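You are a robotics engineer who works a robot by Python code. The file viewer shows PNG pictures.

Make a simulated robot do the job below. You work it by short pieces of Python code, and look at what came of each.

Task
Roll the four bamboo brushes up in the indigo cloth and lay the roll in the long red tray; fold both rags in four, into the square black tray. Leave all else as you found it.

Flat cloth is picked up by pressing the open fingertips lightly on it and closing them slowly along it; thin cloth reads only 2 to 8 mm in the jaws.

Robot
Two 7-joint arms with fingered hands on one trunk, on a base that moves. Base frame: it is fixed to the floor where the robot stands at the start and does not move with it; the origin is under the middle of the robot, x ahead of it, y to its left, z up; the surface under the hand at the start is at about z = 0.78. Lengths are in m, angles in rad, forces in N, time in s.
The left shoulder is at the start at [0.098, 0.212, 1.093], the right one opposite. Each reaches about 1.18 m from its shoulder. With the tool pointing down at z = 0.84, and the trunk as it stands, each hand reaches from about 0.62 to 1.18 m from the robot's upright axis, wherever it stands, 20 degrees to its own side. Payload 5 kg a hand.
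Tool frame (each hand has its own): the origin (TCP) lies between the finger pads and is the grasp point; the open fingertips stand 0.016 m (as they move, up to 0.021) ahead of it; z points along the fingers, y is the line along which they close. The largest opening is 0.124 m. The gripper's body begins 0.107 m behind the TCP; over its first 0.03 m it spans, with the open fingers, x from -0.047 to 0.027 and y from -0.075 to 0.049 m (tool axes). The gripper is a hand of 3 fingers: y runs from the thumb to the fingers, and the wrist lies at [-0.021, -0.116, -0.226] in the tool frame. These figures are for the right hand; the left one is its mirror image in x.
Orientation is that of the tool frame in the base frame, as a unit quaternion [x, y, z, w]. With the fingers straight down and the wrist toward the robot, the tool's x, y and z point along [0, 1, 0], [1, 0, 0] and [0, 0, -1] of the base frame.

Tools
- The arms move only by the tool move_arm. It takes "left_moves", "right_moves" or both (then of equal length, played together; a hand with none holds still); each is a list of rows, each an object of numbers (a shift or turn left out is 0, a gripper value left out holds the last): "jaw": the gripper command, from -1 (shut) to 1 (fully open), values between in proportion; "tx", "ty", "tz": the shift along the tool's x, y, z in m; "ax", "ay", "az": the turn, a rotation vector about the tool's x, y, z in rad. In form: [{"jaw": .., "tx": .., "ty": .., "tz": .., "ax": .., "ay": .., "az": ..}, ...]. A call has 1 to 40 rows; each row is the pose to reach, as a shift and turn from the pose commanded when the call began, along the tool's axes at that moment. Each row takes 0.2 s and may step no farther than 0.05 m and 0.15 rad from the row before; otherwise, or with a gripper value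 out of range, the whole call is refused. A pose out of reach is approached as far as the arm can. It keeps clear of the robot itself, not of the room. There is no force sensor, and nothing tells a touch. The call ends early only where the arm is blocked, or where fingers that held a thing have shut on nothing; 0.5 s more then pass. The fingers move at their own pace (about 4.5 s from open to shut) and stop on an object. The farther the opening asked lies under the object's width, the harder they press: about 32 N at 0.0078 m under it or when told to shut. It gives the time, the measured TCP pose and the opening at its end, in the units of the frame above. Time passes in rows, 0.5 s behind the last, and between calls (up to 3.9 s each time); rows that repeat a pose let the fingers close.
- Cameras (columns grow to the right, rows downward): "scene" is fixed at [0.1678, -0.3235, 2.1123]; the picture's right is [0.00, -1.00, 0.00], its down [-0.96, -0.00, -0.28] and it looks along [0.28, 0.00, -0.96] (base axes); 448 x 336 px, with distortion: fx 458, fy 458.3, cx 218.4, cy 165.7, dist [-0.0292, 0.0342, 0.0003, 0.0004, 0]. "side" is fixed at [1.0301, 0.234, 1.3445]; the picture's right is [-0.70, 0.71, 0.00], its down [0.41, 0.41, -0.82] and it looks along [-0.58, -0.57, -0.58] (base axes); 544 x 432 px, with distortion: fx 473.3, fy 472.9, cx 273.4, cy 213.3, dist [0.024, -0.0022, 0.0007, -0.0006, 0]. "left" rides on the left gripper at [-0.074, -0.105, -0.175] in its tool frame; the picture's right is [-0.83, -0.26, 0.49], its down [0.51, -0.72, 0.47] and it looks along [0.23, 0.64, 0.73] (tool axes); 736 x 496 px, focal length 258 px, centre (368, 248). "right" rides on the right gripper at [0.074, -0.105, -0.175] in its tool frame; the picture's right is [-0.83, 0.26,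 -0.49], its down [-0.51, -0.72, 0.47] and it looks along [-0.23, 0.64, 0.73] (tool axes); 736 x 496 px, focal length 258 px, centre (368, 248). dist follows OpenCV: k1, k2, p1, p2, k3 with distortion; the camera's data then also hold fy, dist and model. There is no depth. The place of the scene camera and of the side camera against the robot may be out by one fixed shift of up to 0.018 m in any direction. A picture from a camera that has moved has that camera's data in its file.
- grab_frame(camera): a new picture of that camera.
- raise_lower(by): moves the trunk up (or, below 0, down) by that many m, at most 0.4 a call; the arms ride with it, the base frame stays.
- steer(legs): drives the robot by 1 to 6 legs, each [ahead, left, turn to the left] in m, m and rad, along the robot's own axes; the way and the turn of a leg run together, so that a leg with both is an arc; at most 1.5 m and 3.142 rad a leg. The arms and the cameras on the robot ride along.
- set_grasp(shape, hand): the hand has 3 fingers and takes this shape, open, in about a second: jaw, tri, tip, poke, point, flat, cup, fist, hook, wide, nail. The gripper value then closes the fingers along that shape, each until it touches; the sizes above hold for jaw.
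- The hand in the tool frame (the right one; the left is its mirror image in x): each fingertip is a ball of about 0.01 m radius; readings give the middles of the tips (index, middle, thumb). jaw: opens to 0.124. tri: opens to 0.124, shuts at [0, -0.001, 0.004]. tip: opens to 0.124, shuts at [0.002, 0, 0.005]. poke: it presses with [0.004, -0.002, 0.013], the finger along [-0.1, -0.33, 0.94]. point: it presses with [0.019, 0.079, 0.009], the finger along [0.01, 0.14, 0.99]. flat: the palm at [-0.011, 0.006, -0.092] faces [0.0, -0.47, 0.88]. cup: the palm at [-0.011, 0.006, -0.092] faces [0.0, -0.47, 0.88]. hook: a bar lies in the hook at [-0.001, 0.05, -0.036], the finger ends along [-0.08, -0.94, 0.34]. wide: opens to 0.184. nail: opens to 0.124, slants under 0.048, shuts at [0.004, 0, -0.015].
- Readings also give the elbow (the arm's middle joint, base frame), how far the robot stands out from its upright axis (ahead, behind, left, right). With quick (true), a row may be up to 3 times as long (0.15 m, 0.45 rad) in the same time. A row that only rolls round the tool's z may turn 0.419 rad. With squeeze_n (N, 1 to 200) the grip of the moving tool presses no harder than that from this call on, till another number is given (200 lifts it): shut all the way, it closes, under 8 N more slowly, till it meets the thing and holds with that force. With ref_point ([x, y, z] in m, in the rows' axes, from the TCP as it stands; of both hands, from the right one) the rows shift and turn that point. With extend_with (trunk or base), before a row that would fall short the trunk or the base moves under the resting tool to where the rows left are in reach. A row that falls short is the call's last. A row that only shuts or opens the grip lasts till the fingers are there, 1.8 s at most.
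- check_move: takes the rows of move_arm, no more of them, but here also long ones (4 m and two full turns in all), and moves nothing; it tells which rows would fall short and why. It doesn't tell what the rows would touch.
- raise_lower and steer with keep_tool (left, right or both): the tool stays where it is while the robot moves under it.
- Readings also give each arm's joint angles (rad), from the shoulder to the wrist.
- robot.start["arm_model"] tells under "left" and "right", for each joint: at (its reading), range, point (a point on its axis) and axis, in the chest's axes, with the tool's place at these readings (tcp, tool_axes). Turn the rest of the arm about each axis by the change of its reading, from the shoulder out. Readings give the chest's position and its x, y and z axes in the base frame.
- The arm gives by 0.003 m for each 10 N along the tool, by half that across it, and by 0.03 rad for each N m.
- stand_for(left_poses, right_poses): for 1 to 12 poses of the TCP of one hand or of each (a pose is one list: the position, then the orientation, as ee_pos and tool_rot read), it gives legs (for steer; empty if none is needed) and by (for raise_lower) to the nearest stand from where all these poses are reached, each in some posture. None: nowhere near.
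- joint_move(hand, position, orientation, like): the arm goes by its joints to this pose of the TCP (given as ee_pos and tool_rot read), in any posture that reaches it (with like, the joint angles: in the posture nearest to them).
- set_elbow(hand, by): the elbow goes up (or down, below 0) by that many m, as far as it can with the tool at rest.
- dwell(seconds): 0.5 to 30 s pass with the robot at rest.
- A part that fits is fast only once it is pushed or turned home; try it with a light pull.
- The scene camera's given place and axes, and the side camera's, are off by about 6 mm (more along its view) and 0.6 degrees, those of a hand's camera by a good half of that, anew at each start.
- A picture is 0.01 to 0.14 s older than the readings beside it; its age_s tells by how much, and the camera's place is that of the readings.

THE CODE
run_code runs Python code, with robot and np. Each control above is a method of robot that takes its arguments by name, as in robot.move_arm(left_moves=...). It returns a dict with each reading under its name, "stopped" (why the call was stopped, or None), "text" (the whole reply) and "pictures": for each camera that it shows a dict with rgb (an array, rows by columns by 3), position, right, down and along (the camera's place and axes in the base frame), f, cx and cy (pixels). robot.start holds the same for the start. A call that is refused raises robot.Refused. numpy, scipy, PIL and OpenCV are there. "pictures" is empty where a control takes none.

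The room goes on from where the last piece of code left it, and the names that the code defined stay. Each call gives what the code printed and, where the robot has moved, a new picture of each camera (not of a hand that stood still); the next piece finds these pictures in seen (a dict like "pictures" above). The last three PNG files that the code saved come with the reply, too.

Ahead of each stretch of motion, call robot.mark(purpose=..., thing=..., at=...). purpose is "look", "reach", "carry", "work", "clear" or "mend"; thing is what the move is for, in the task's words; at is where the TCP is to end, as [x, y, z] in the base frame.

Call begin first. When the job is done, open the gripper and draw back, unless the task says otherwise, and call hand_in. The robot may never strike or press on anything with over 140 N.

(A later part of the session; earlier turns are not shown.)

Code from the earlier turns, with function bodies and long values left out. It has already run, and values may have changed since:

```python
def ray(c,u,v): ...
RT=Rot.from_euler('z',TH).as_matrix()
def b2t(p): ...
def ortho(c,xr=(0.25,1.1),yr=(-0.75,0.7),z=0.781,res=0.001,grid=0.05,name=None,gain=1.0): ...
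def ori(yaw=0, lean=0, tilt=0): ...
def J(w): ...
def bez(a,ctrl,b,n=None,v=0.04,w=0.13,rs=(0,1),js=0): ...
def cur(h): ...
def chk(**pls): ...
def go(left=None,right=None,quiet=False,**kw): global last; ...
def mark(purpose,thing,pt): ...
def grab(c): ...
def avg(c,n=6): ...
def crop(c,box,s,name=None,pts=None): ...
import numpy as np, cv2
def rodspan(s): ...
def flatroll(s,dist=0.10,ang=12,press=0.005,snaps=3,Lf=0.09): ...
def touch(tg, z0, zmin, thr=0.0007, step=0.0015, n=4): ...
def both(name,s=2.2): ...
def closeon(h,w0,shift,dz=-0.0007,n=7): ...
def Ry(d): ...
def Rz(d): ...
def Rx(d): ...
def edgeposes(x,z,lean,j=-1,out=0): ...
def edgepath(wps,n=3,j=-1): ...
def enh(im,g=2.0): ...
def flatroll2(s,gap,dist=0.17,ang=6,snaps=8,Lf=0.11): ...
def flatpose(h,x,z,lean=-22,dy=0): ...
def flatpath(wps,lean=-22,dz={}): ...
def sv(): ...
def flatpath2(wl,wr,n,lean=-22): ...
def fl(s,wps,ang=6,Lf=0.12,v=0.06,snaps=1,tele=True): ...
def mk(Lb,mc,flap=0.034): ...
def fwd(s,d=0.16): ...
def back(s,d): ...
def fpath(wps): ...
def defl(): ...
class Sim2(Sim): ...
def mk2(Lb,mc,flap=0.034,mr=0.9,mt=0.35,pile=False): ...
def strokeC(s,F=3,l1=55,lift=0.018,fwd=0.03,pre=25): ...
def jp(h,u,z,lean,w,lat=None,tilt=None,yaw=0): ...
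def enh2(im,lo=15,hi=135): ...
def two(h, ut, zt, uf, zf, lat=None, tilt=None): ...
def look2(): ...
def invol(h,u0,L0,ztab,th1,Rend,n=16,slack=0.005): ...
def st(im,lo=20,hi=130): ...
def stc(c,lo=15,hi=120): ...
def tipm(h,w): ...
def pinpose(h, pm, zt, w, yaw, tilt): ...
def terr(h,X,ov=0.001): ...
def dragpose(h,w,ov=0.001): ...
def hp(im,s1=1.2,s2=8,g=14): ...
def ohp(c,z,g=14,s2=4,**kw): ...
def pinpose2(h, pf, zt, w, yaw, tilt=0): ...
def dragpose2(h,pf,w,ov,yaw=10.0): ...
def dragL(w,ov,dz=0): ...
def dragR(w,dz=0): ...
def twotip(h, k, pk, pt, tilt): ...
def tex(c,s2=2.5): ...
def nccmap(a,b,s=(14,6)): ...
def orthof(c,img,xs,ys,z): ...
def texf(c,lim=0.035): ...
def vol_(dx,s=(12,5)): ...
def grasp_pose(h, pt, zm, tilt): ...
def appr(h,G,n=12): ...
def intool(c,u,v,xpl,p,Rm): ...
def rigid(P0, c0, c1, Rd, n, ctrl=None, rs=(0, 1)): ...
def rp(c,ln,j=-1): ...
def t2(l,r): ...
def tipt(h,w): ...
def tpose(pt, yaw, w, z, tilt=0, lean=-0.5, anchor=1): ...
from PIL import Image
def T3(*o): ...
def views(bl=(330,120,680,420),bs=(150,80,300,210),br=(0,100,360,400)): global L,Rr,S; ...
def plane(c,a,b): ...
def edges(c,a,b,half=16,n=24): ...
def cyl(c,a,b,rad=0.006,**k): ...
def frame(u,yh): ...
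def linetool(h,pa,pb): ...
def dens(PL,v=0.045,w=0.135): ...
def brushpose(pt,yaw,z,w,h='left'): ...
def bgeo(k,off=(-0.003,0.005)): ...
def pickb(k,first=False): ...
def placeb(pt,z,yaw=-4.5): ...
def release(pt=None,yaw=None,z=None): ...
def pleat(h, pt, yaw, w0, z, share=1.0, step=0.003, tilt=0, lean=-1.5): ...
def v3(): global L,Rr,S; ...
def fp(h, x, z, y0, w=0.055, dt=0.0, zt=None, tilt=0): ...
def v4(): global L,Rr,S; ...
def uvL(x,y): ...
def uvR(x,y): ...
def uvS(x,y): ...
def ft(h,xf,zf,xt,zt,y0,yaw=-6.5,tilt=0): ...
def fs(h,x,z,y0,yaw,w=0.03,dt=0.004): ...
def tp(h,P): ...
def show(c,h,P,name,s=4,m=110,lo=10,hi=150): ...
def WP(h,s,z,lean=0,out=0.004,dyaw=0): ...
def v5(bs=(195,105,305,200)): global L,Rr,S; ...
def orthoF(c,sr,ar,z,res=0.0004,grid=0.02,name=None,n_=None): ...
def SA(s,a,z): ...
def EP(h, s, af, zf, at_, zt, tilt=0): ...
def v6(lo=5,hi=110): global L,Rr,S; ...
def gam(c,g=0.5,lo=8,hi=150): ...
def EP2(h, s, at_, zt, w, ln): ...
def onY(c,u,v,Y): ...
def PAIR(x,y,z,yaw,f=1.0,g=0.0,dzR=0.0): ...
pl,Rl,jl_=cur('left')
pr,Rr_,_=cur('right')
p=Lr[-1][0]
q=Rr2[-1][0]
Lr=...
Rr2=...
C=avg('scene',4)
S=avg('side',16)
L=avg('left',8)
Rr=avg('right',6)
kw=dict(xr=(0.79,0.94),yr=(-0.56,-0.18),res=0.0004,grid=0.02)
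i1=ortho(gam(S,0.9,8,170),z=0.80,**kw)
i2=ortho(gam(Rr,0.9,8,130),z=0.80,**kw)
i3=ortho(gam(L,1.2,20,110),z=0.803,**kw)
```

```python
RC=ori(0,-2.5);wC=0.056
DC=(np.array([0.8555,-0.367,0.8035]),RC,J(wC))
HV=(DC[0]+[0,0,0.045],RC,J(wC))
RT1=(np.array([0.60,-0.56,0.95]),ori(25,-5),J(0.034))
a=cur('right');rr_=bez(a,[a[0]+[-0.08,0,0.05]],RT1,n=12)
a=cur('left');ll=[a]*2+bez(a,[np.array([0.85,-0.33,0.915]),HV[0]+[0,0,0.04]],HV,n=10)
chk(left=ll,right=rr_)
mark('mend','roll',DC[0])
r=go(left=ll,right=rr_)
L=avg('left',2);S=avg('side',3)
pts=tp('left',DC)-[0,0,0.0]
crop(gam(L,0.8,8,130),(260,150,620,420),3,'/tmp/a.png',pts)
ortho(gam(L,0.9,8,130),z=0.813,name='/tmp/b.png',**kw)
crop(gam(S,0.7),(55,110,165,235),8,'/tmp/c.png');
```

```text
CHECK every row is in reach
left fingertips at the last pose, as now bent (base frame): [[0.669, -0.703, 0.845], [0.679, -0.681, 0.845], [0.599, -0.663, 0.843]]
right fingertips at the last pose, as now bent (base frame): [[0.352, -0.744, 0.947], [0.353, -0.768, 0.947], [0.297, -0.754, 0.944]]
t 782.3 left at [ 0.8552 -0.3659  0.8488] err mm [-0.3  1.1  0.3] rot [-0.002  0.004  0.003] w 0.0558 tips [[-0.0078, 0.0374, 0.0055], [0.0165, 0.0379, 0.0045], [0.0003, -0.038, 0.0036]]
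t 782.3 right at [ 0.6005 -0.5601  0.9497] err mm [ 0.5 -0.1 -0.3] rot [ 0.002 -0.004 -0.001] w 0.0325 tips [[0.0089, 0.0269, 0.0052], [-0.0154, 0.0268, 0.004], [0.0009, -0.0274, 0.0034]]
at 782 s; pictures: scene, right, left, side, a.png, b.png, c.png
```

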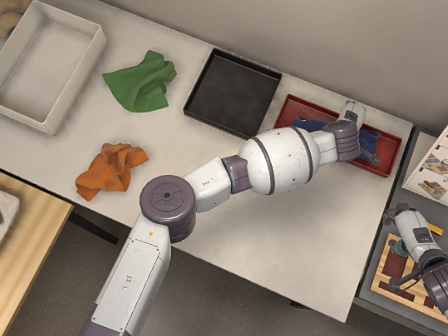

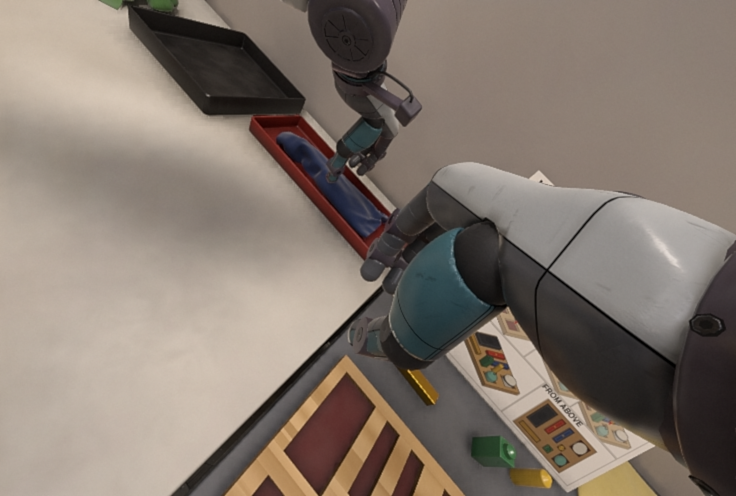

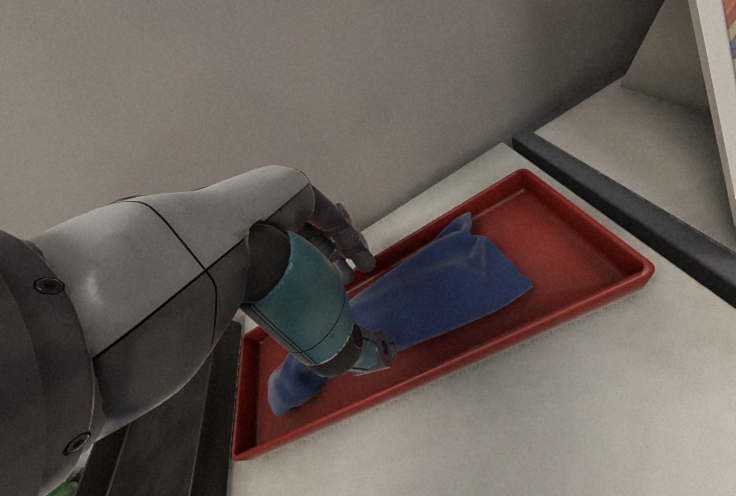

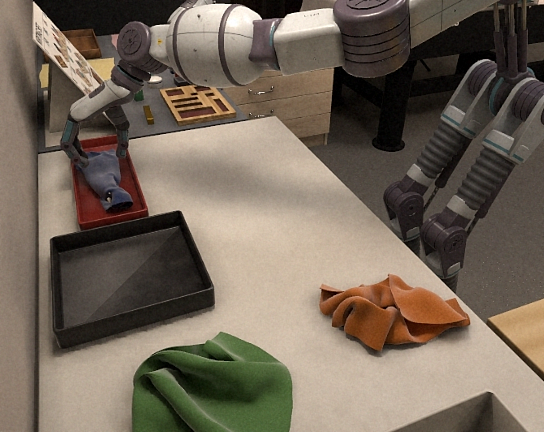

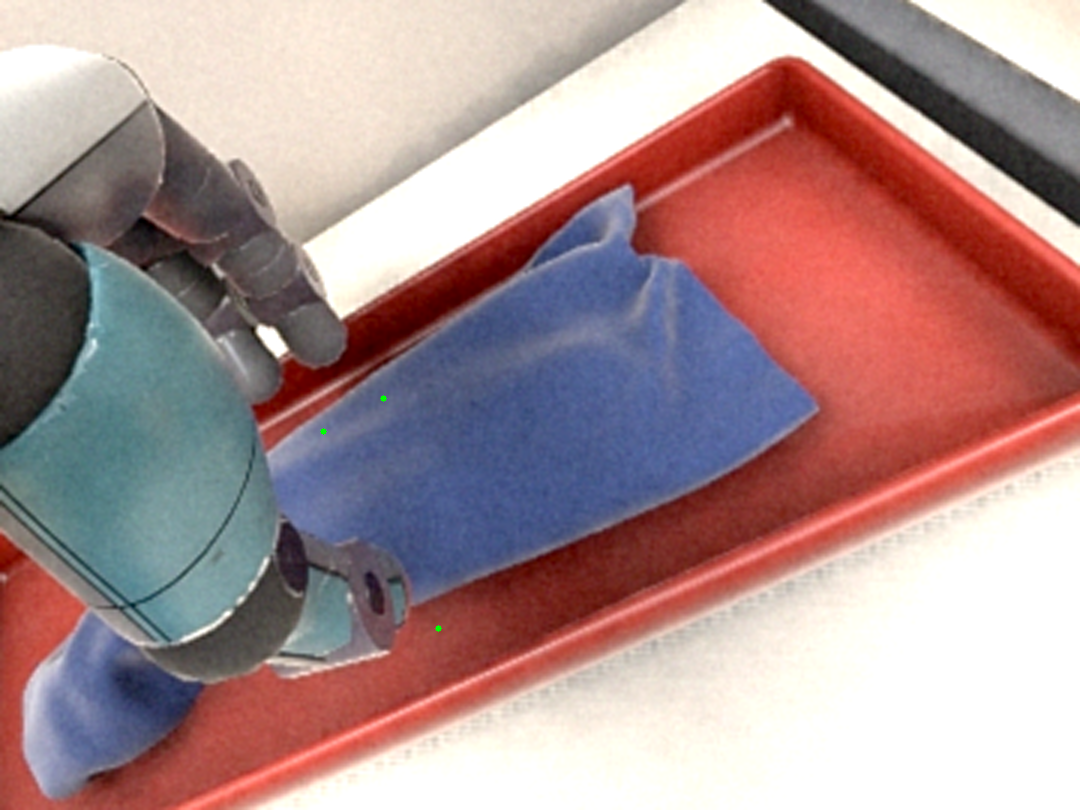

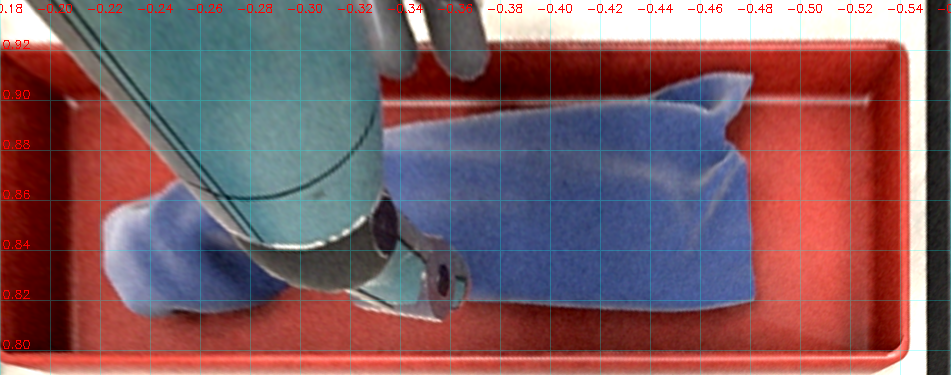

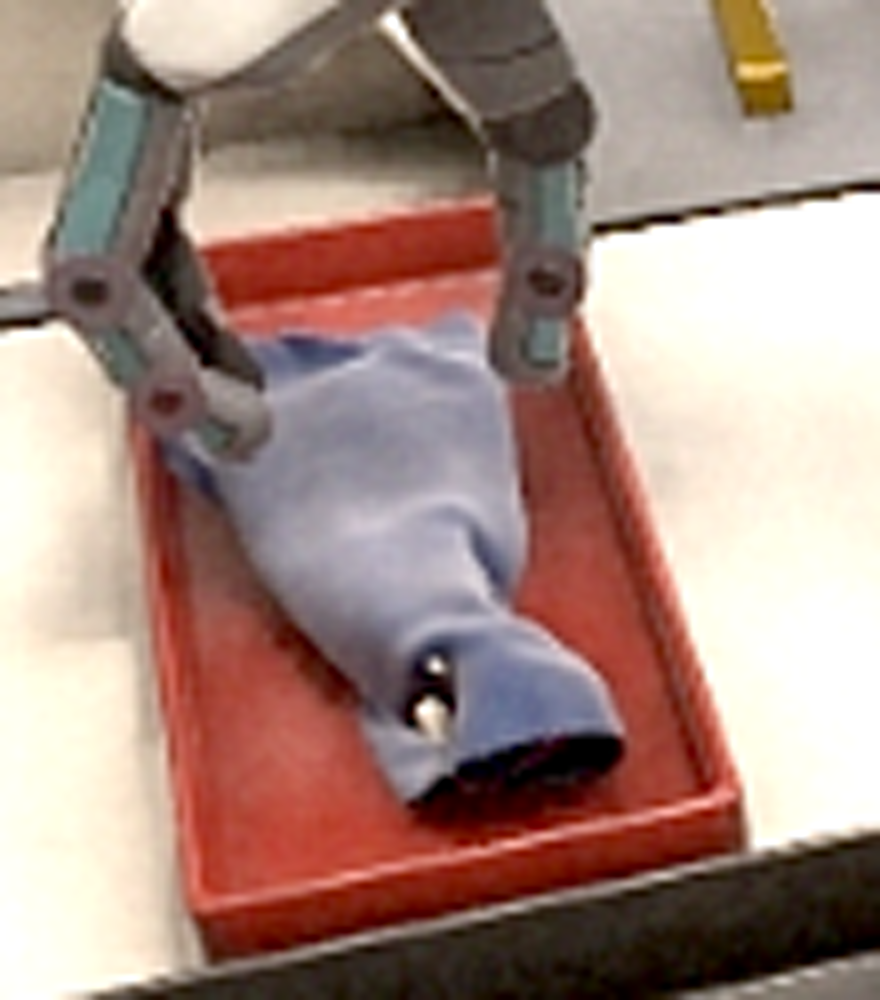

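```python
def CP(xf,zf,xt,zt,y=-0.362,yaw=6):
    d=np.hypot((xf-xt)/np.cos(np.radians(yaw)),zf-zt);w=d-0.0208
    return pinpose2('left',np.array([xf,y+0.004+(xf-0.857)*np.tan(np.radians(yaw)),zf]),zt,w,yaw)[0]
rows=[CP(0.899,0.840,0.818,0.838),CP(0.904,0.830,0.818,0.827),CP(0.905,0.820,0.818,0.817),CP(0.9045,0.812,0.818,0.809),CP(0.901,0.806,0.818,0.803),CP(0.8975,0.802,0.818,0.7995),CP(0.893,0.8005,0.818,0.7985)]
for xf,xt in[(0.889,0.819),(0.885,0.820),(0.881,0.821),(0.878,0.823),(0.875,0.825),(0.873,0.828),(0.871,0.831)]: rows.append(CP(xf,0.8005,xt,0.7985))
rows+=[rows[-1]]*4
print([round((q[2]+1)*0.062,3) for q in rows])
r=go(left=rows[:4],squeeze_n=25,quiet=True)
r=go(left=rows[4:],squeeze_n=4)
L=grab('left');S=grab('side');Rr=grab('right')
crop(gam(L,0.8,8,130),(230,150,620,450),3,'/tmp/a.png')
crop(gam(Rr,0.8,8,130),(260,110,410,260),6,'/tmp/b.png')
crop(gam(S,0.7),(55,110,165,235),8,'/tmp/c.png');
```

```text
[0.061, 0.066, 0.067, 0.066, 0.063, 0.059, 0.055, 0.05, 0.045, 0.04, 0.035, 0.03, 0.024, 0.019, 0.019, 0.019, 0.019, 0.019]
t 787.0 left at [ 0.8512 -0.3621  0.8046] err mm [-0.5  0.1  0.6] rot [ 0.     0.001 -0.002] w 0.0293 tips [[-0.0085, 0.0223, 0.0039], [0.0167, 0.0251, 0.0046], [0.0003, -0.0217, 0.0034]]
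at 787 s; pictures: scene, left, side, a.png, b.png, c.png
```

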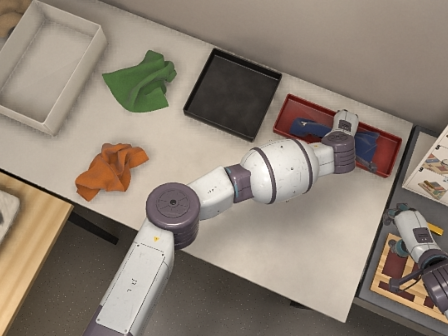

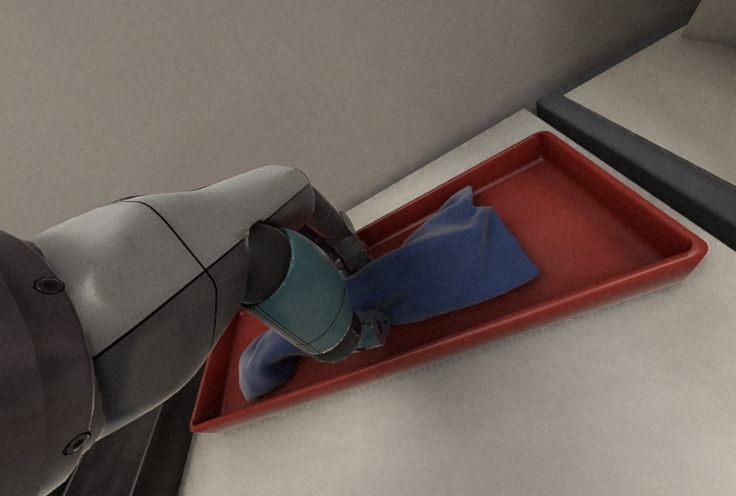

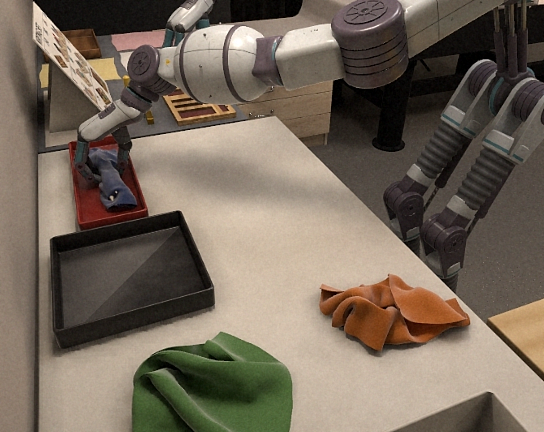

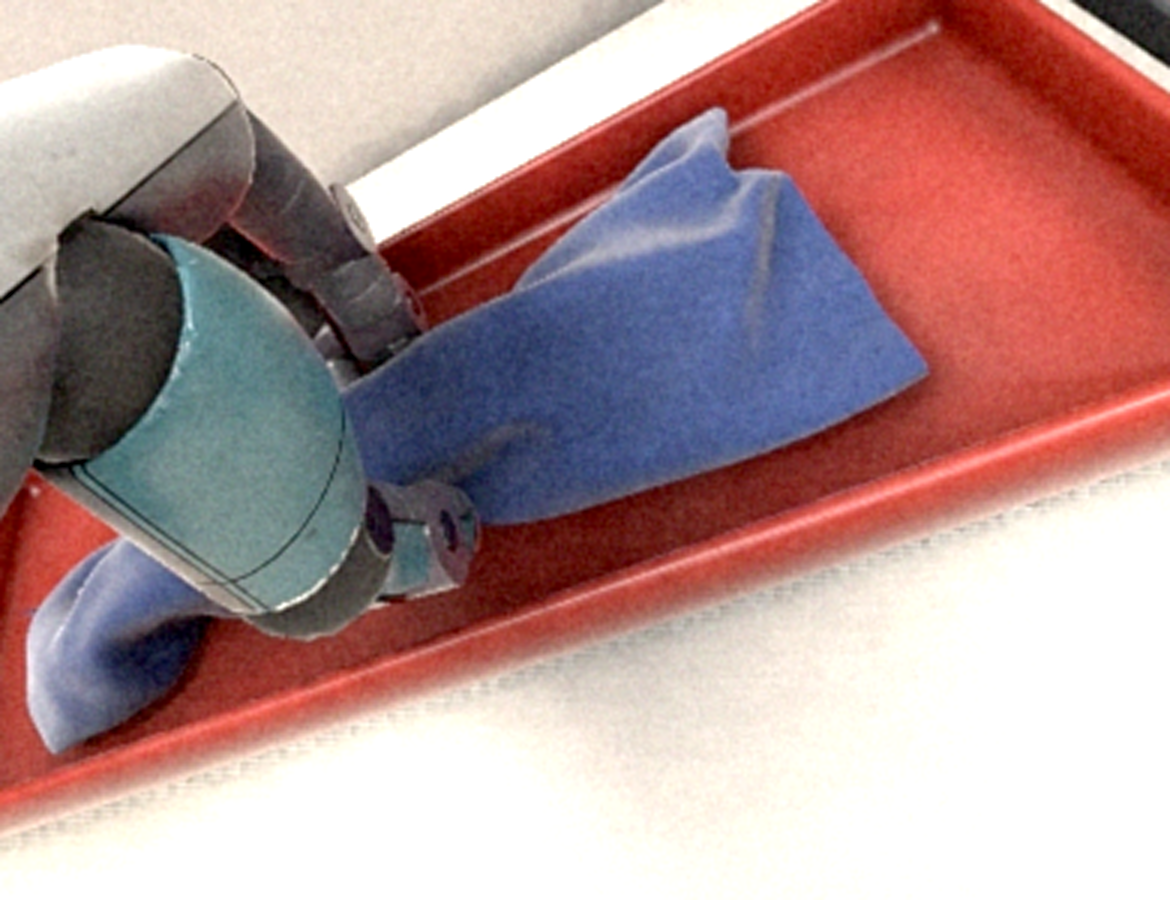

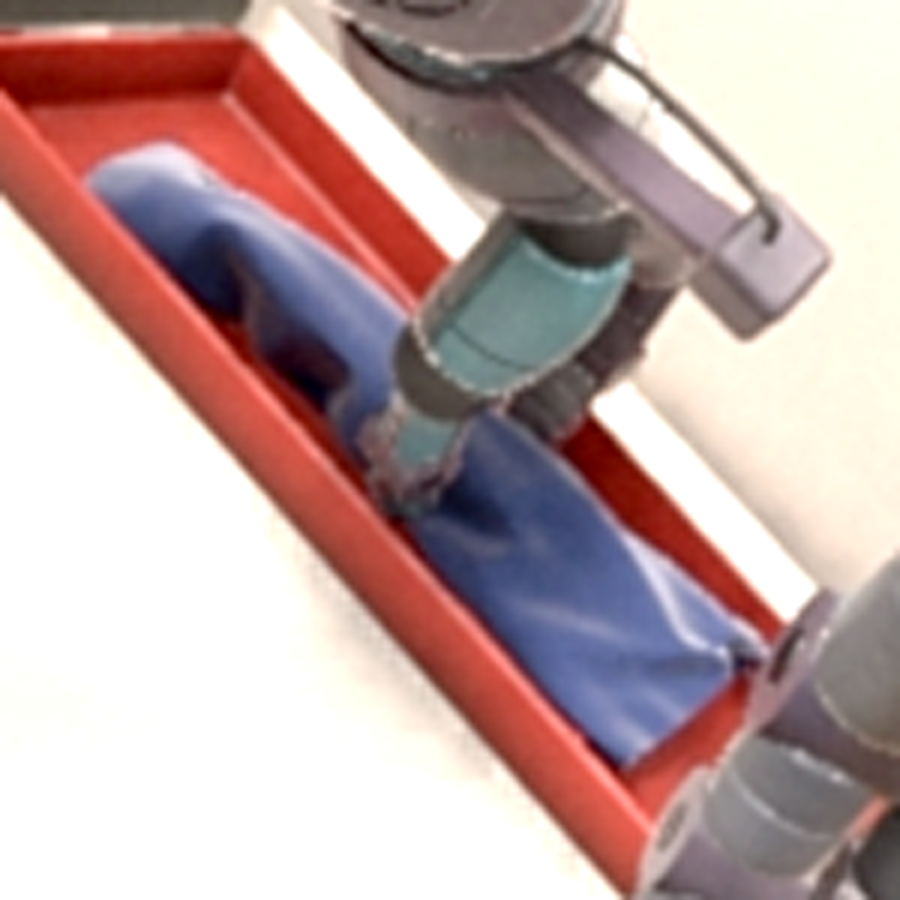

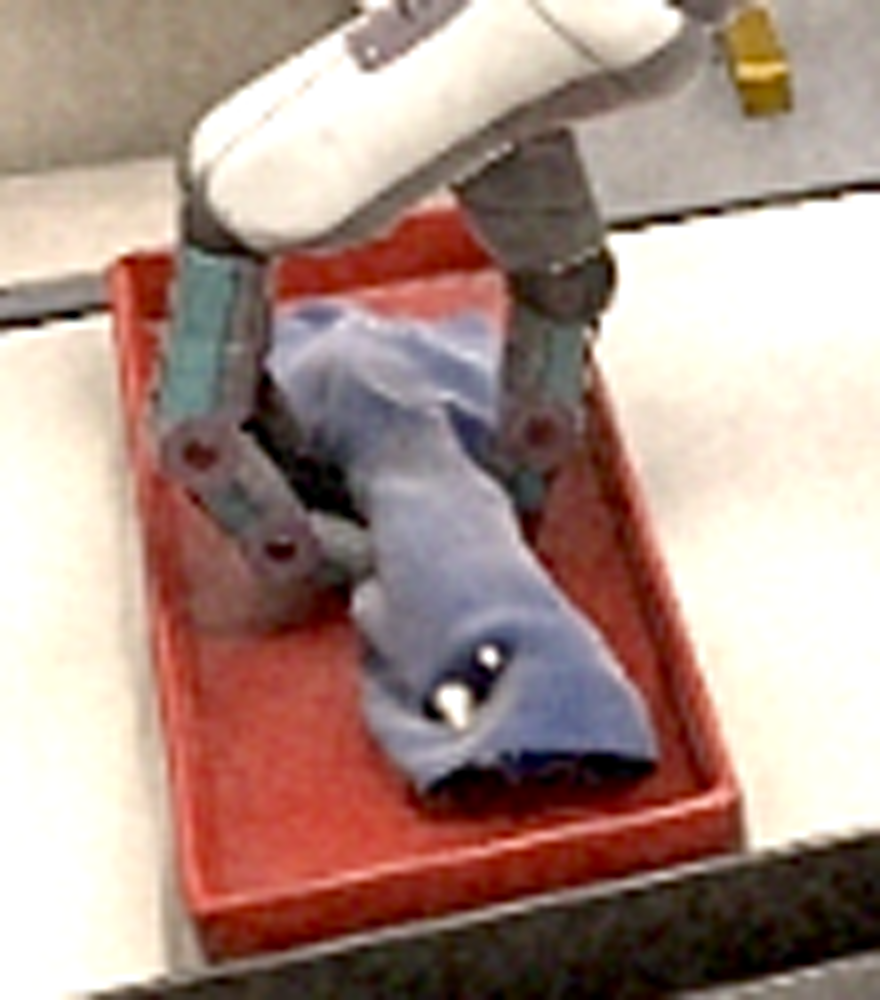

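```python
p,Rm,j=cur('left')
rows=[(p+[-0.001*i,0,dz],Rm,j) for i,dz in enumerate([0.004,0.010,0.018,0.027,0.036,0.044,0.050,0.054])]
r=go(left=rows)
L=grab('left');S=grab('side');Rr=grab('right')
crop(gam(L,0.8,8,130),(230,150,620,450),3,'/tmp/a.png')
crop(gam(Rr,0.8,8,130),(260,100,410,250),6,'/tmp/b.png')
crop(gam(S,0.7),(55,100,165,225),8,'/tmp/c.png');
```

```text
t 789.2 left at [ 0.8442 -0.3622  0.858 ] err mm [-0.5 -0.  -0. ] rot [ 0.     0.001 -0.002] w 0.0205 tips [[-0.0083, 0.0173, 0.0046], [0.0165, 0.0206, 0.0058], [-0.0013, -0.0188, 0.0023]]
at 790 s; pictures: scene, left, side, a.png, b.png, c.png
```

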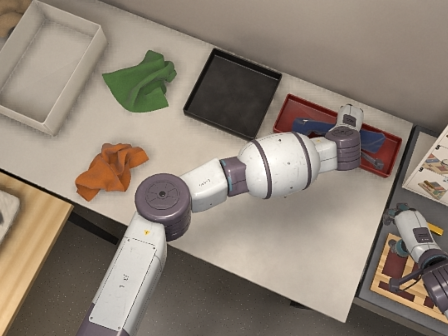

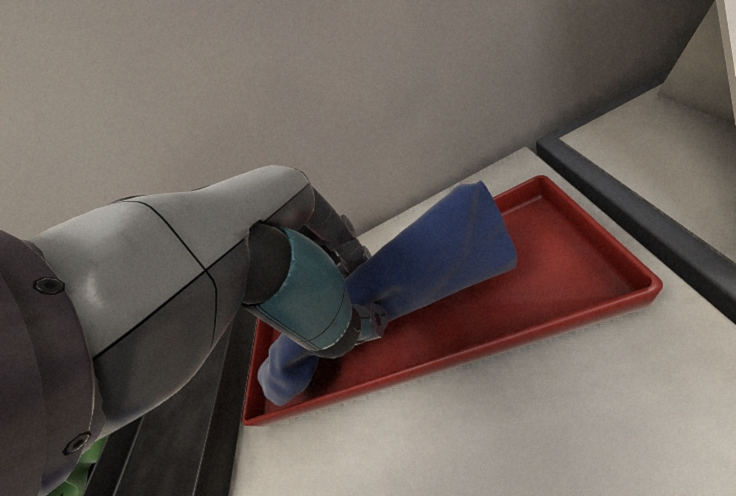

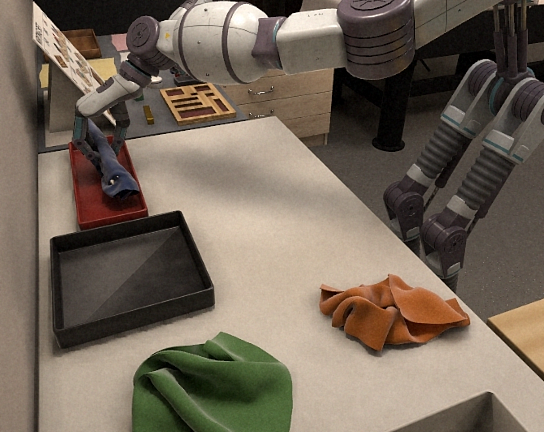

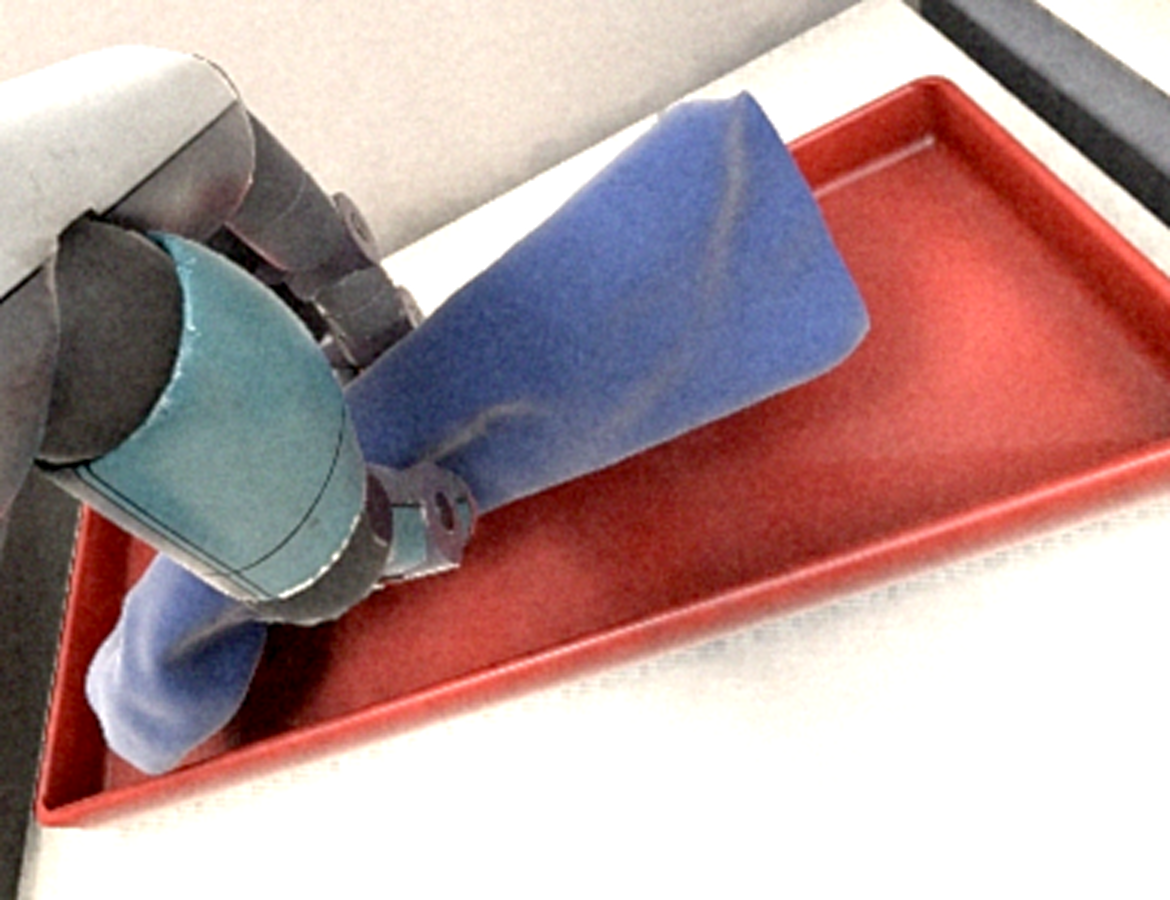

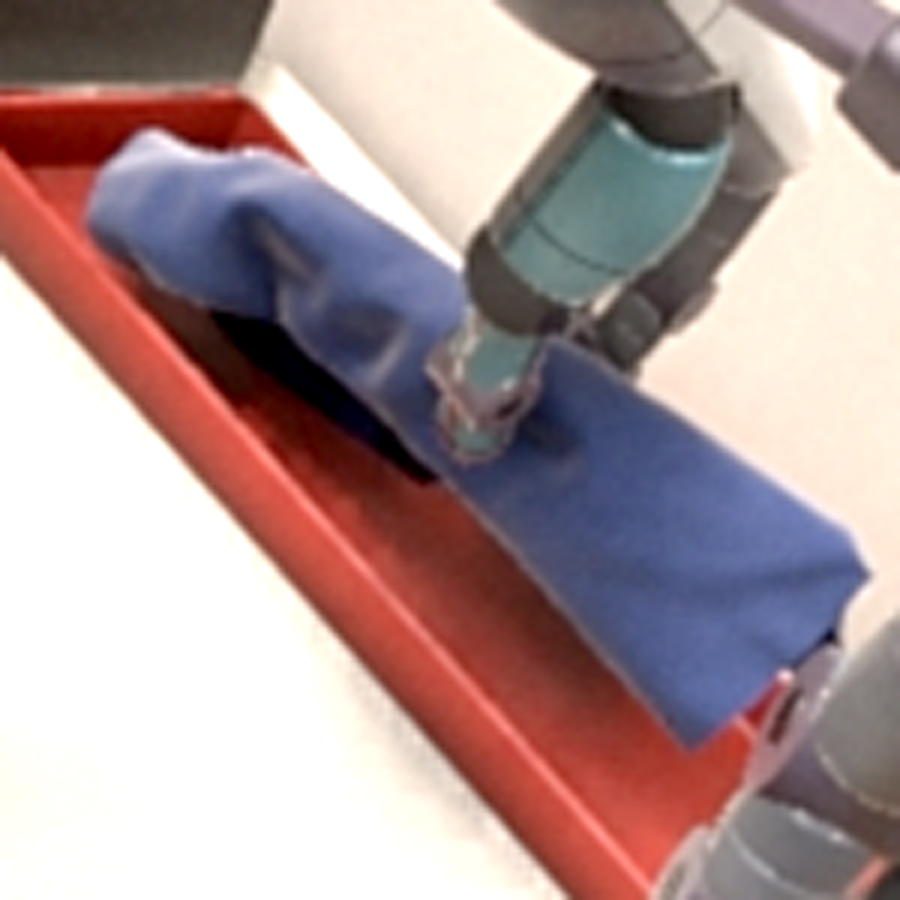

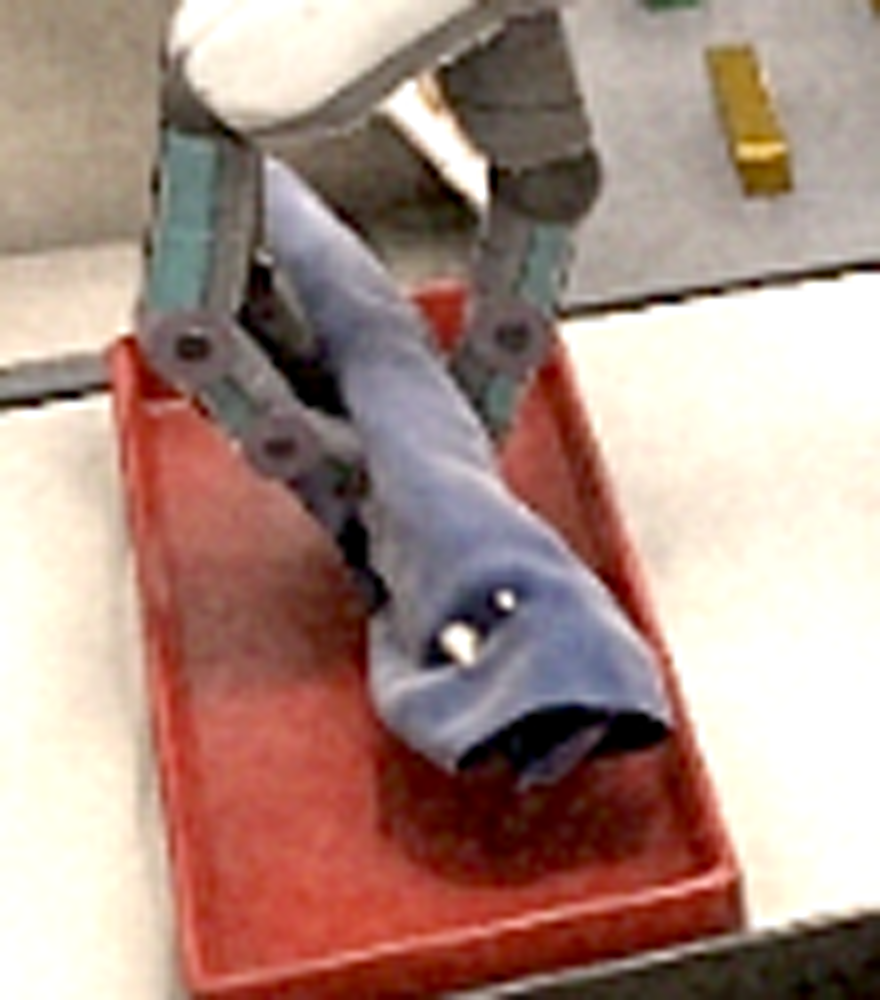

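```python
print('left end',T3((S,125,193),(L,273,397)))
print('tips',T3((S,112.5,180.5),(Rr,260+243/6,100+152/6)))
print('right top',T3((L,478,182),(Rr,404.7,195.8)))
print('right bottom',T3((L,518,260),(Rr,375.8,224)))
for uv in[(600,465),(480,512)]:
    o,n_=plane(Rr,(260+440/6,100+482/6),(260+695/6,100+745/6))
    o2,d=ray(L,230+uv[0]/3,150+uv[1]/3);o2=b2t(o2);d=RT.T@d;print(o2+d*((o-o2)@n_)/(d@n_))
Sg=gam(S,0.9,8,170)
ortho(gam(seen['scene'],0.8),z=0.85,name='/tmp/a.png',**kw);
```

```text
left end (array([ 0.8189, -0.2291,  0.8235]), [0.0101, 0.0101])
tips (array([ 0.8446, -0.2458,  0.8482]), [0.0028, 0.0028])
right top (array([ 0.8757, -0.4779,  0.8875]), [0.0001, 0.0001])
right bottom (array([ 0.8441, -0.48  ,  0.8219]), [0.0022, 0.0022])
[ 0.8379 -0.405   0.8218]
[ 0.8397 -0.365   0.8188]
at 790 s; pictures: a.png
```

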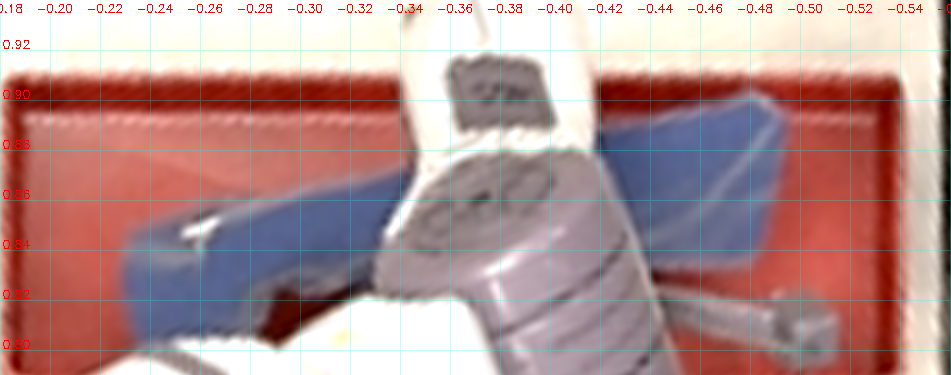

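```python
p,Rm,j=cur('left')
K=[(0.840,0.858,4,-2),(0.835,0.855,2,-4),(0.833,0.848,1,-5),(0.834,0.840,1,-5),(0.838,0.832,1,-5),(0.844,0.827,1,-5),(0.851,0.824,1,-4),(0.858,0.820,1,-4),(0.864,0.816,1,-3),(0.868,0.812,1,-3)]
rows=[(np.array([x,-0.364,z]),ori(yw,-2,tl),j) for x,z,yw,tl in K]
mark('carry','roll',rows[-1][0])
r=go(left=rows)
L=grab('left');S=grab('side');Rr=grab('right')
crop(gam(L,0.8,8,130),(230,150,620,450),3,'/tmp/a.png')
crop(gam(Rr,0.8,8,130),(260,100,410,250),6,'/tmp/b.png')
crop(gam(S,0.7),(55,100,165,225),8,'/tmp/c.png');
```

```text
t 792.7 left at [ 0.8674 -0.3634  0.8151] err mm [-0.6  0.6  3.1] rot [-0.001  0.001 -0.001] w 0.0191 tips [[-0.0085, 0.0198, 0.004], [0.0158, 0.0207, 0.0053], [-0.0001, -0.022, 0.004]]
at 793 s; pictures: scene, left, side, a.png, b.png, c.png
```

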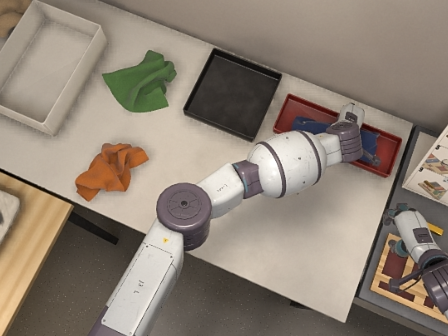

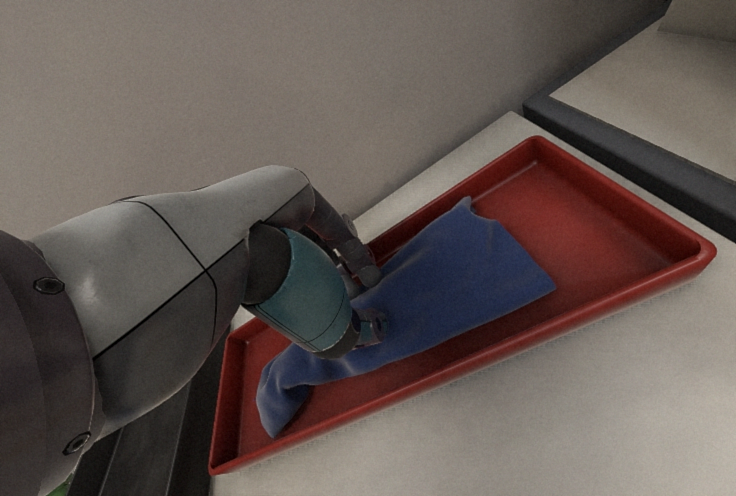

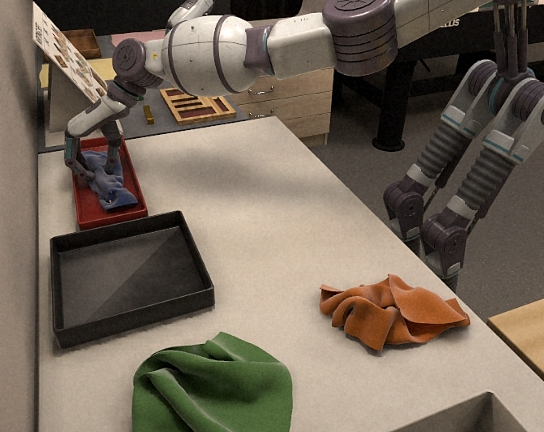

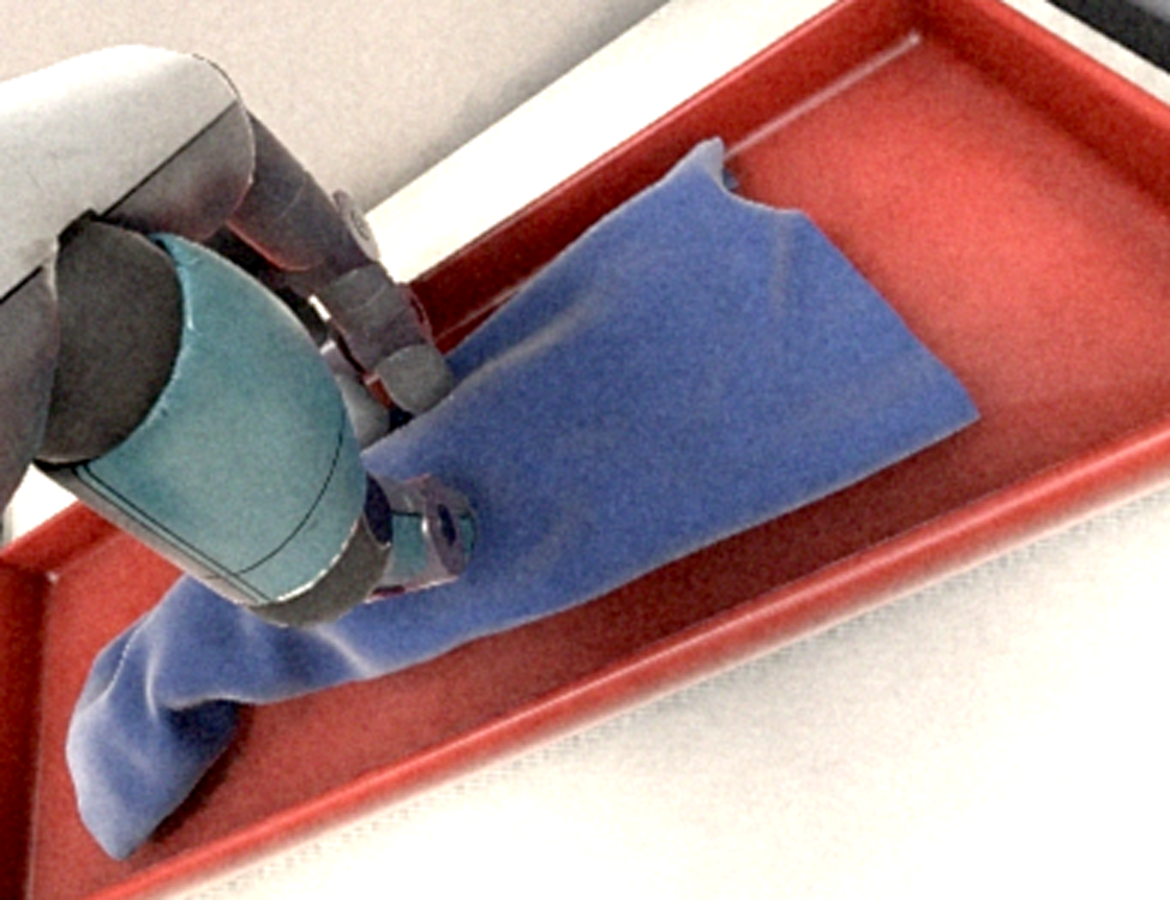

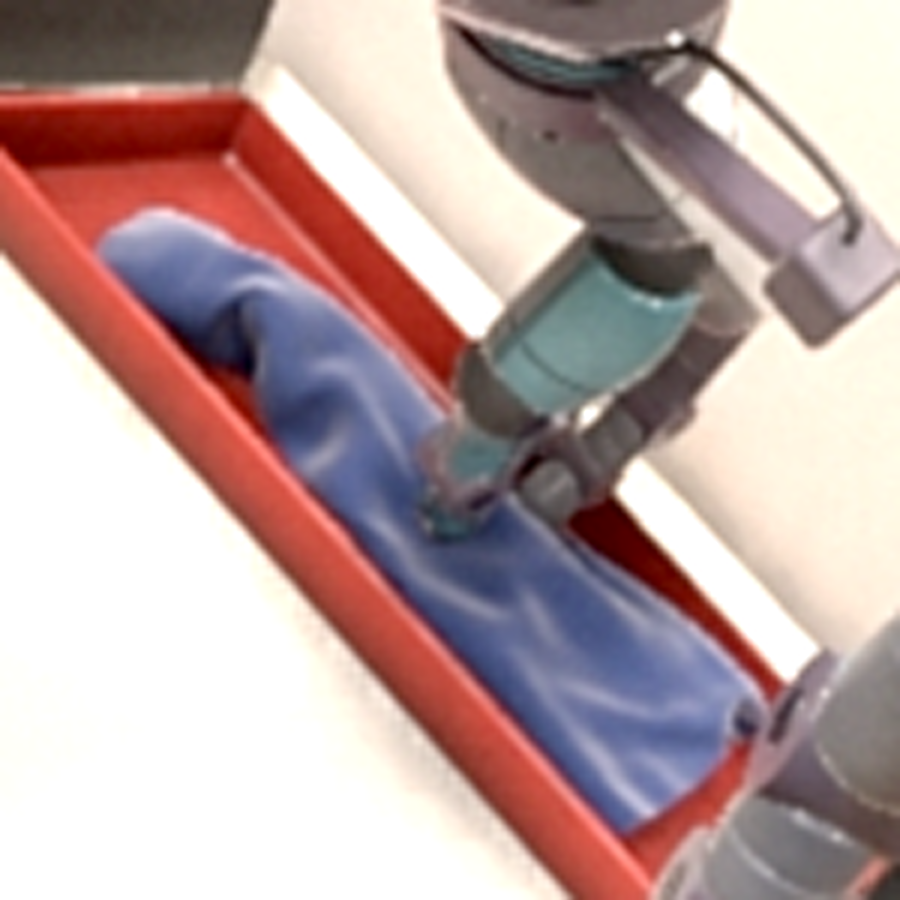

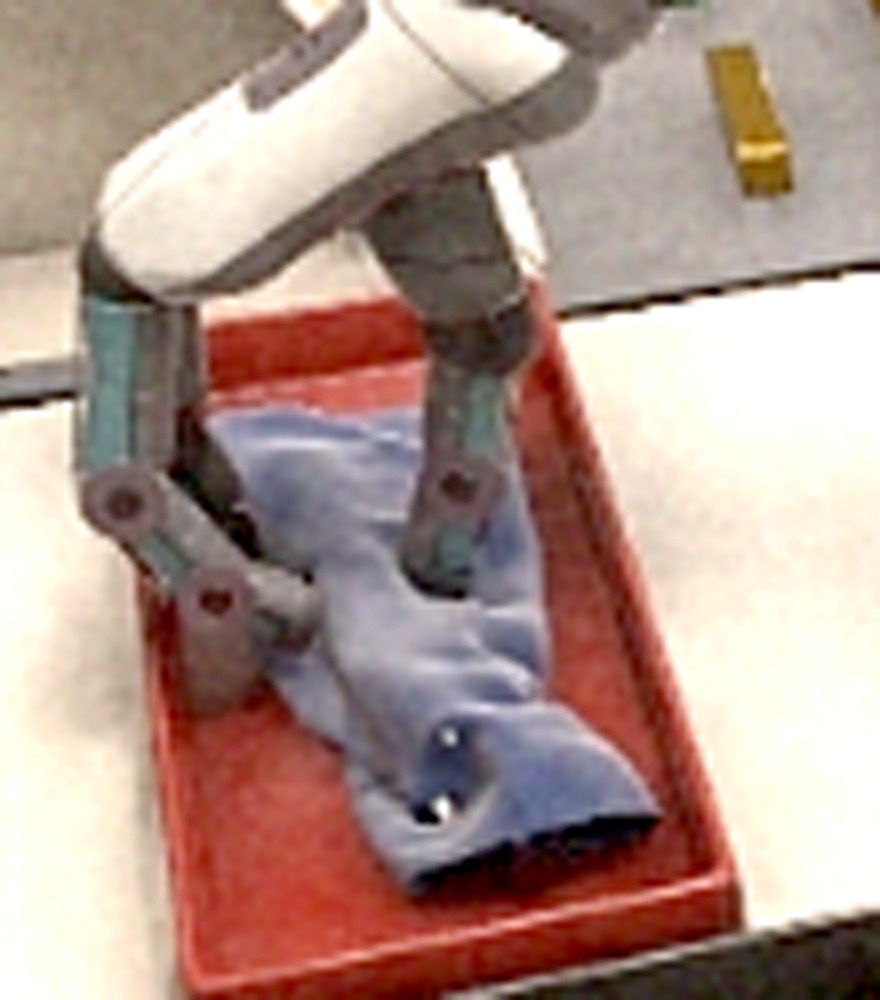

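```python
p,Rm,j=cur('left')
rows=[(p+[0,0,0.004],Rm,J(0.025)),(p+[-0.001,0,0.007],Rm,J(0.031)),(p+[-0.002,0,0.012],Rm,J(0.036)),(p+[-0.003,0,0.022],Rm,J(0.04)),(p+[-0.006,0.003,0.040],Rm,J(0.04)),(p+[-0.012,0.018,0.060],Rm,J(0.04)),(p+[-0.02,0.045,0.075],Rm,J(0.04)),(p+[-0.028,0.075,0.082],Rm,J(0.04)),(p+[-0.033,0.095,0.085],Rm,J(0.04))]
mark('clear','roll',rows[-1][0])
r=go(left=rows,squeeze_n=25)
L=avg('left',4);S=avg('side',8);Rr=avg('right',4);C=avg('scene',4)
i1=ortho(gam(S,0.9,8,170),z=0.80,**kw);i2=ortho(gam(C,0.9,8,130),z=0.80,**kw);i3=ortho(gam(L,1.1,15,110),z=0.803,**kw)
Image.fromarray(np.vstack([i1,i2,i3])).save('/tmp/a.png')
crop(gam(Rr,0.8,8,130),(260,110,410,260),6,'/tmp/b.png')
crop(gam(S,0.7),(55,110,165,235),8,'/tmp/c.png');
```

```text
t 796.0 left at [ 0.8343 -0.2688  0.897 ] err mm [-0.7  0.2  0. ] rot [ 0.001 -0.005 -0.003] w 0.0402 tips [[-0.0084, 0.0295, 0.0052], [0.016, 0.0288, 0.0045], [0.0002, -0.0295, 0.0036]]
at 796 s; pictures: scene, left, side, a.png, b.png, c.png
```

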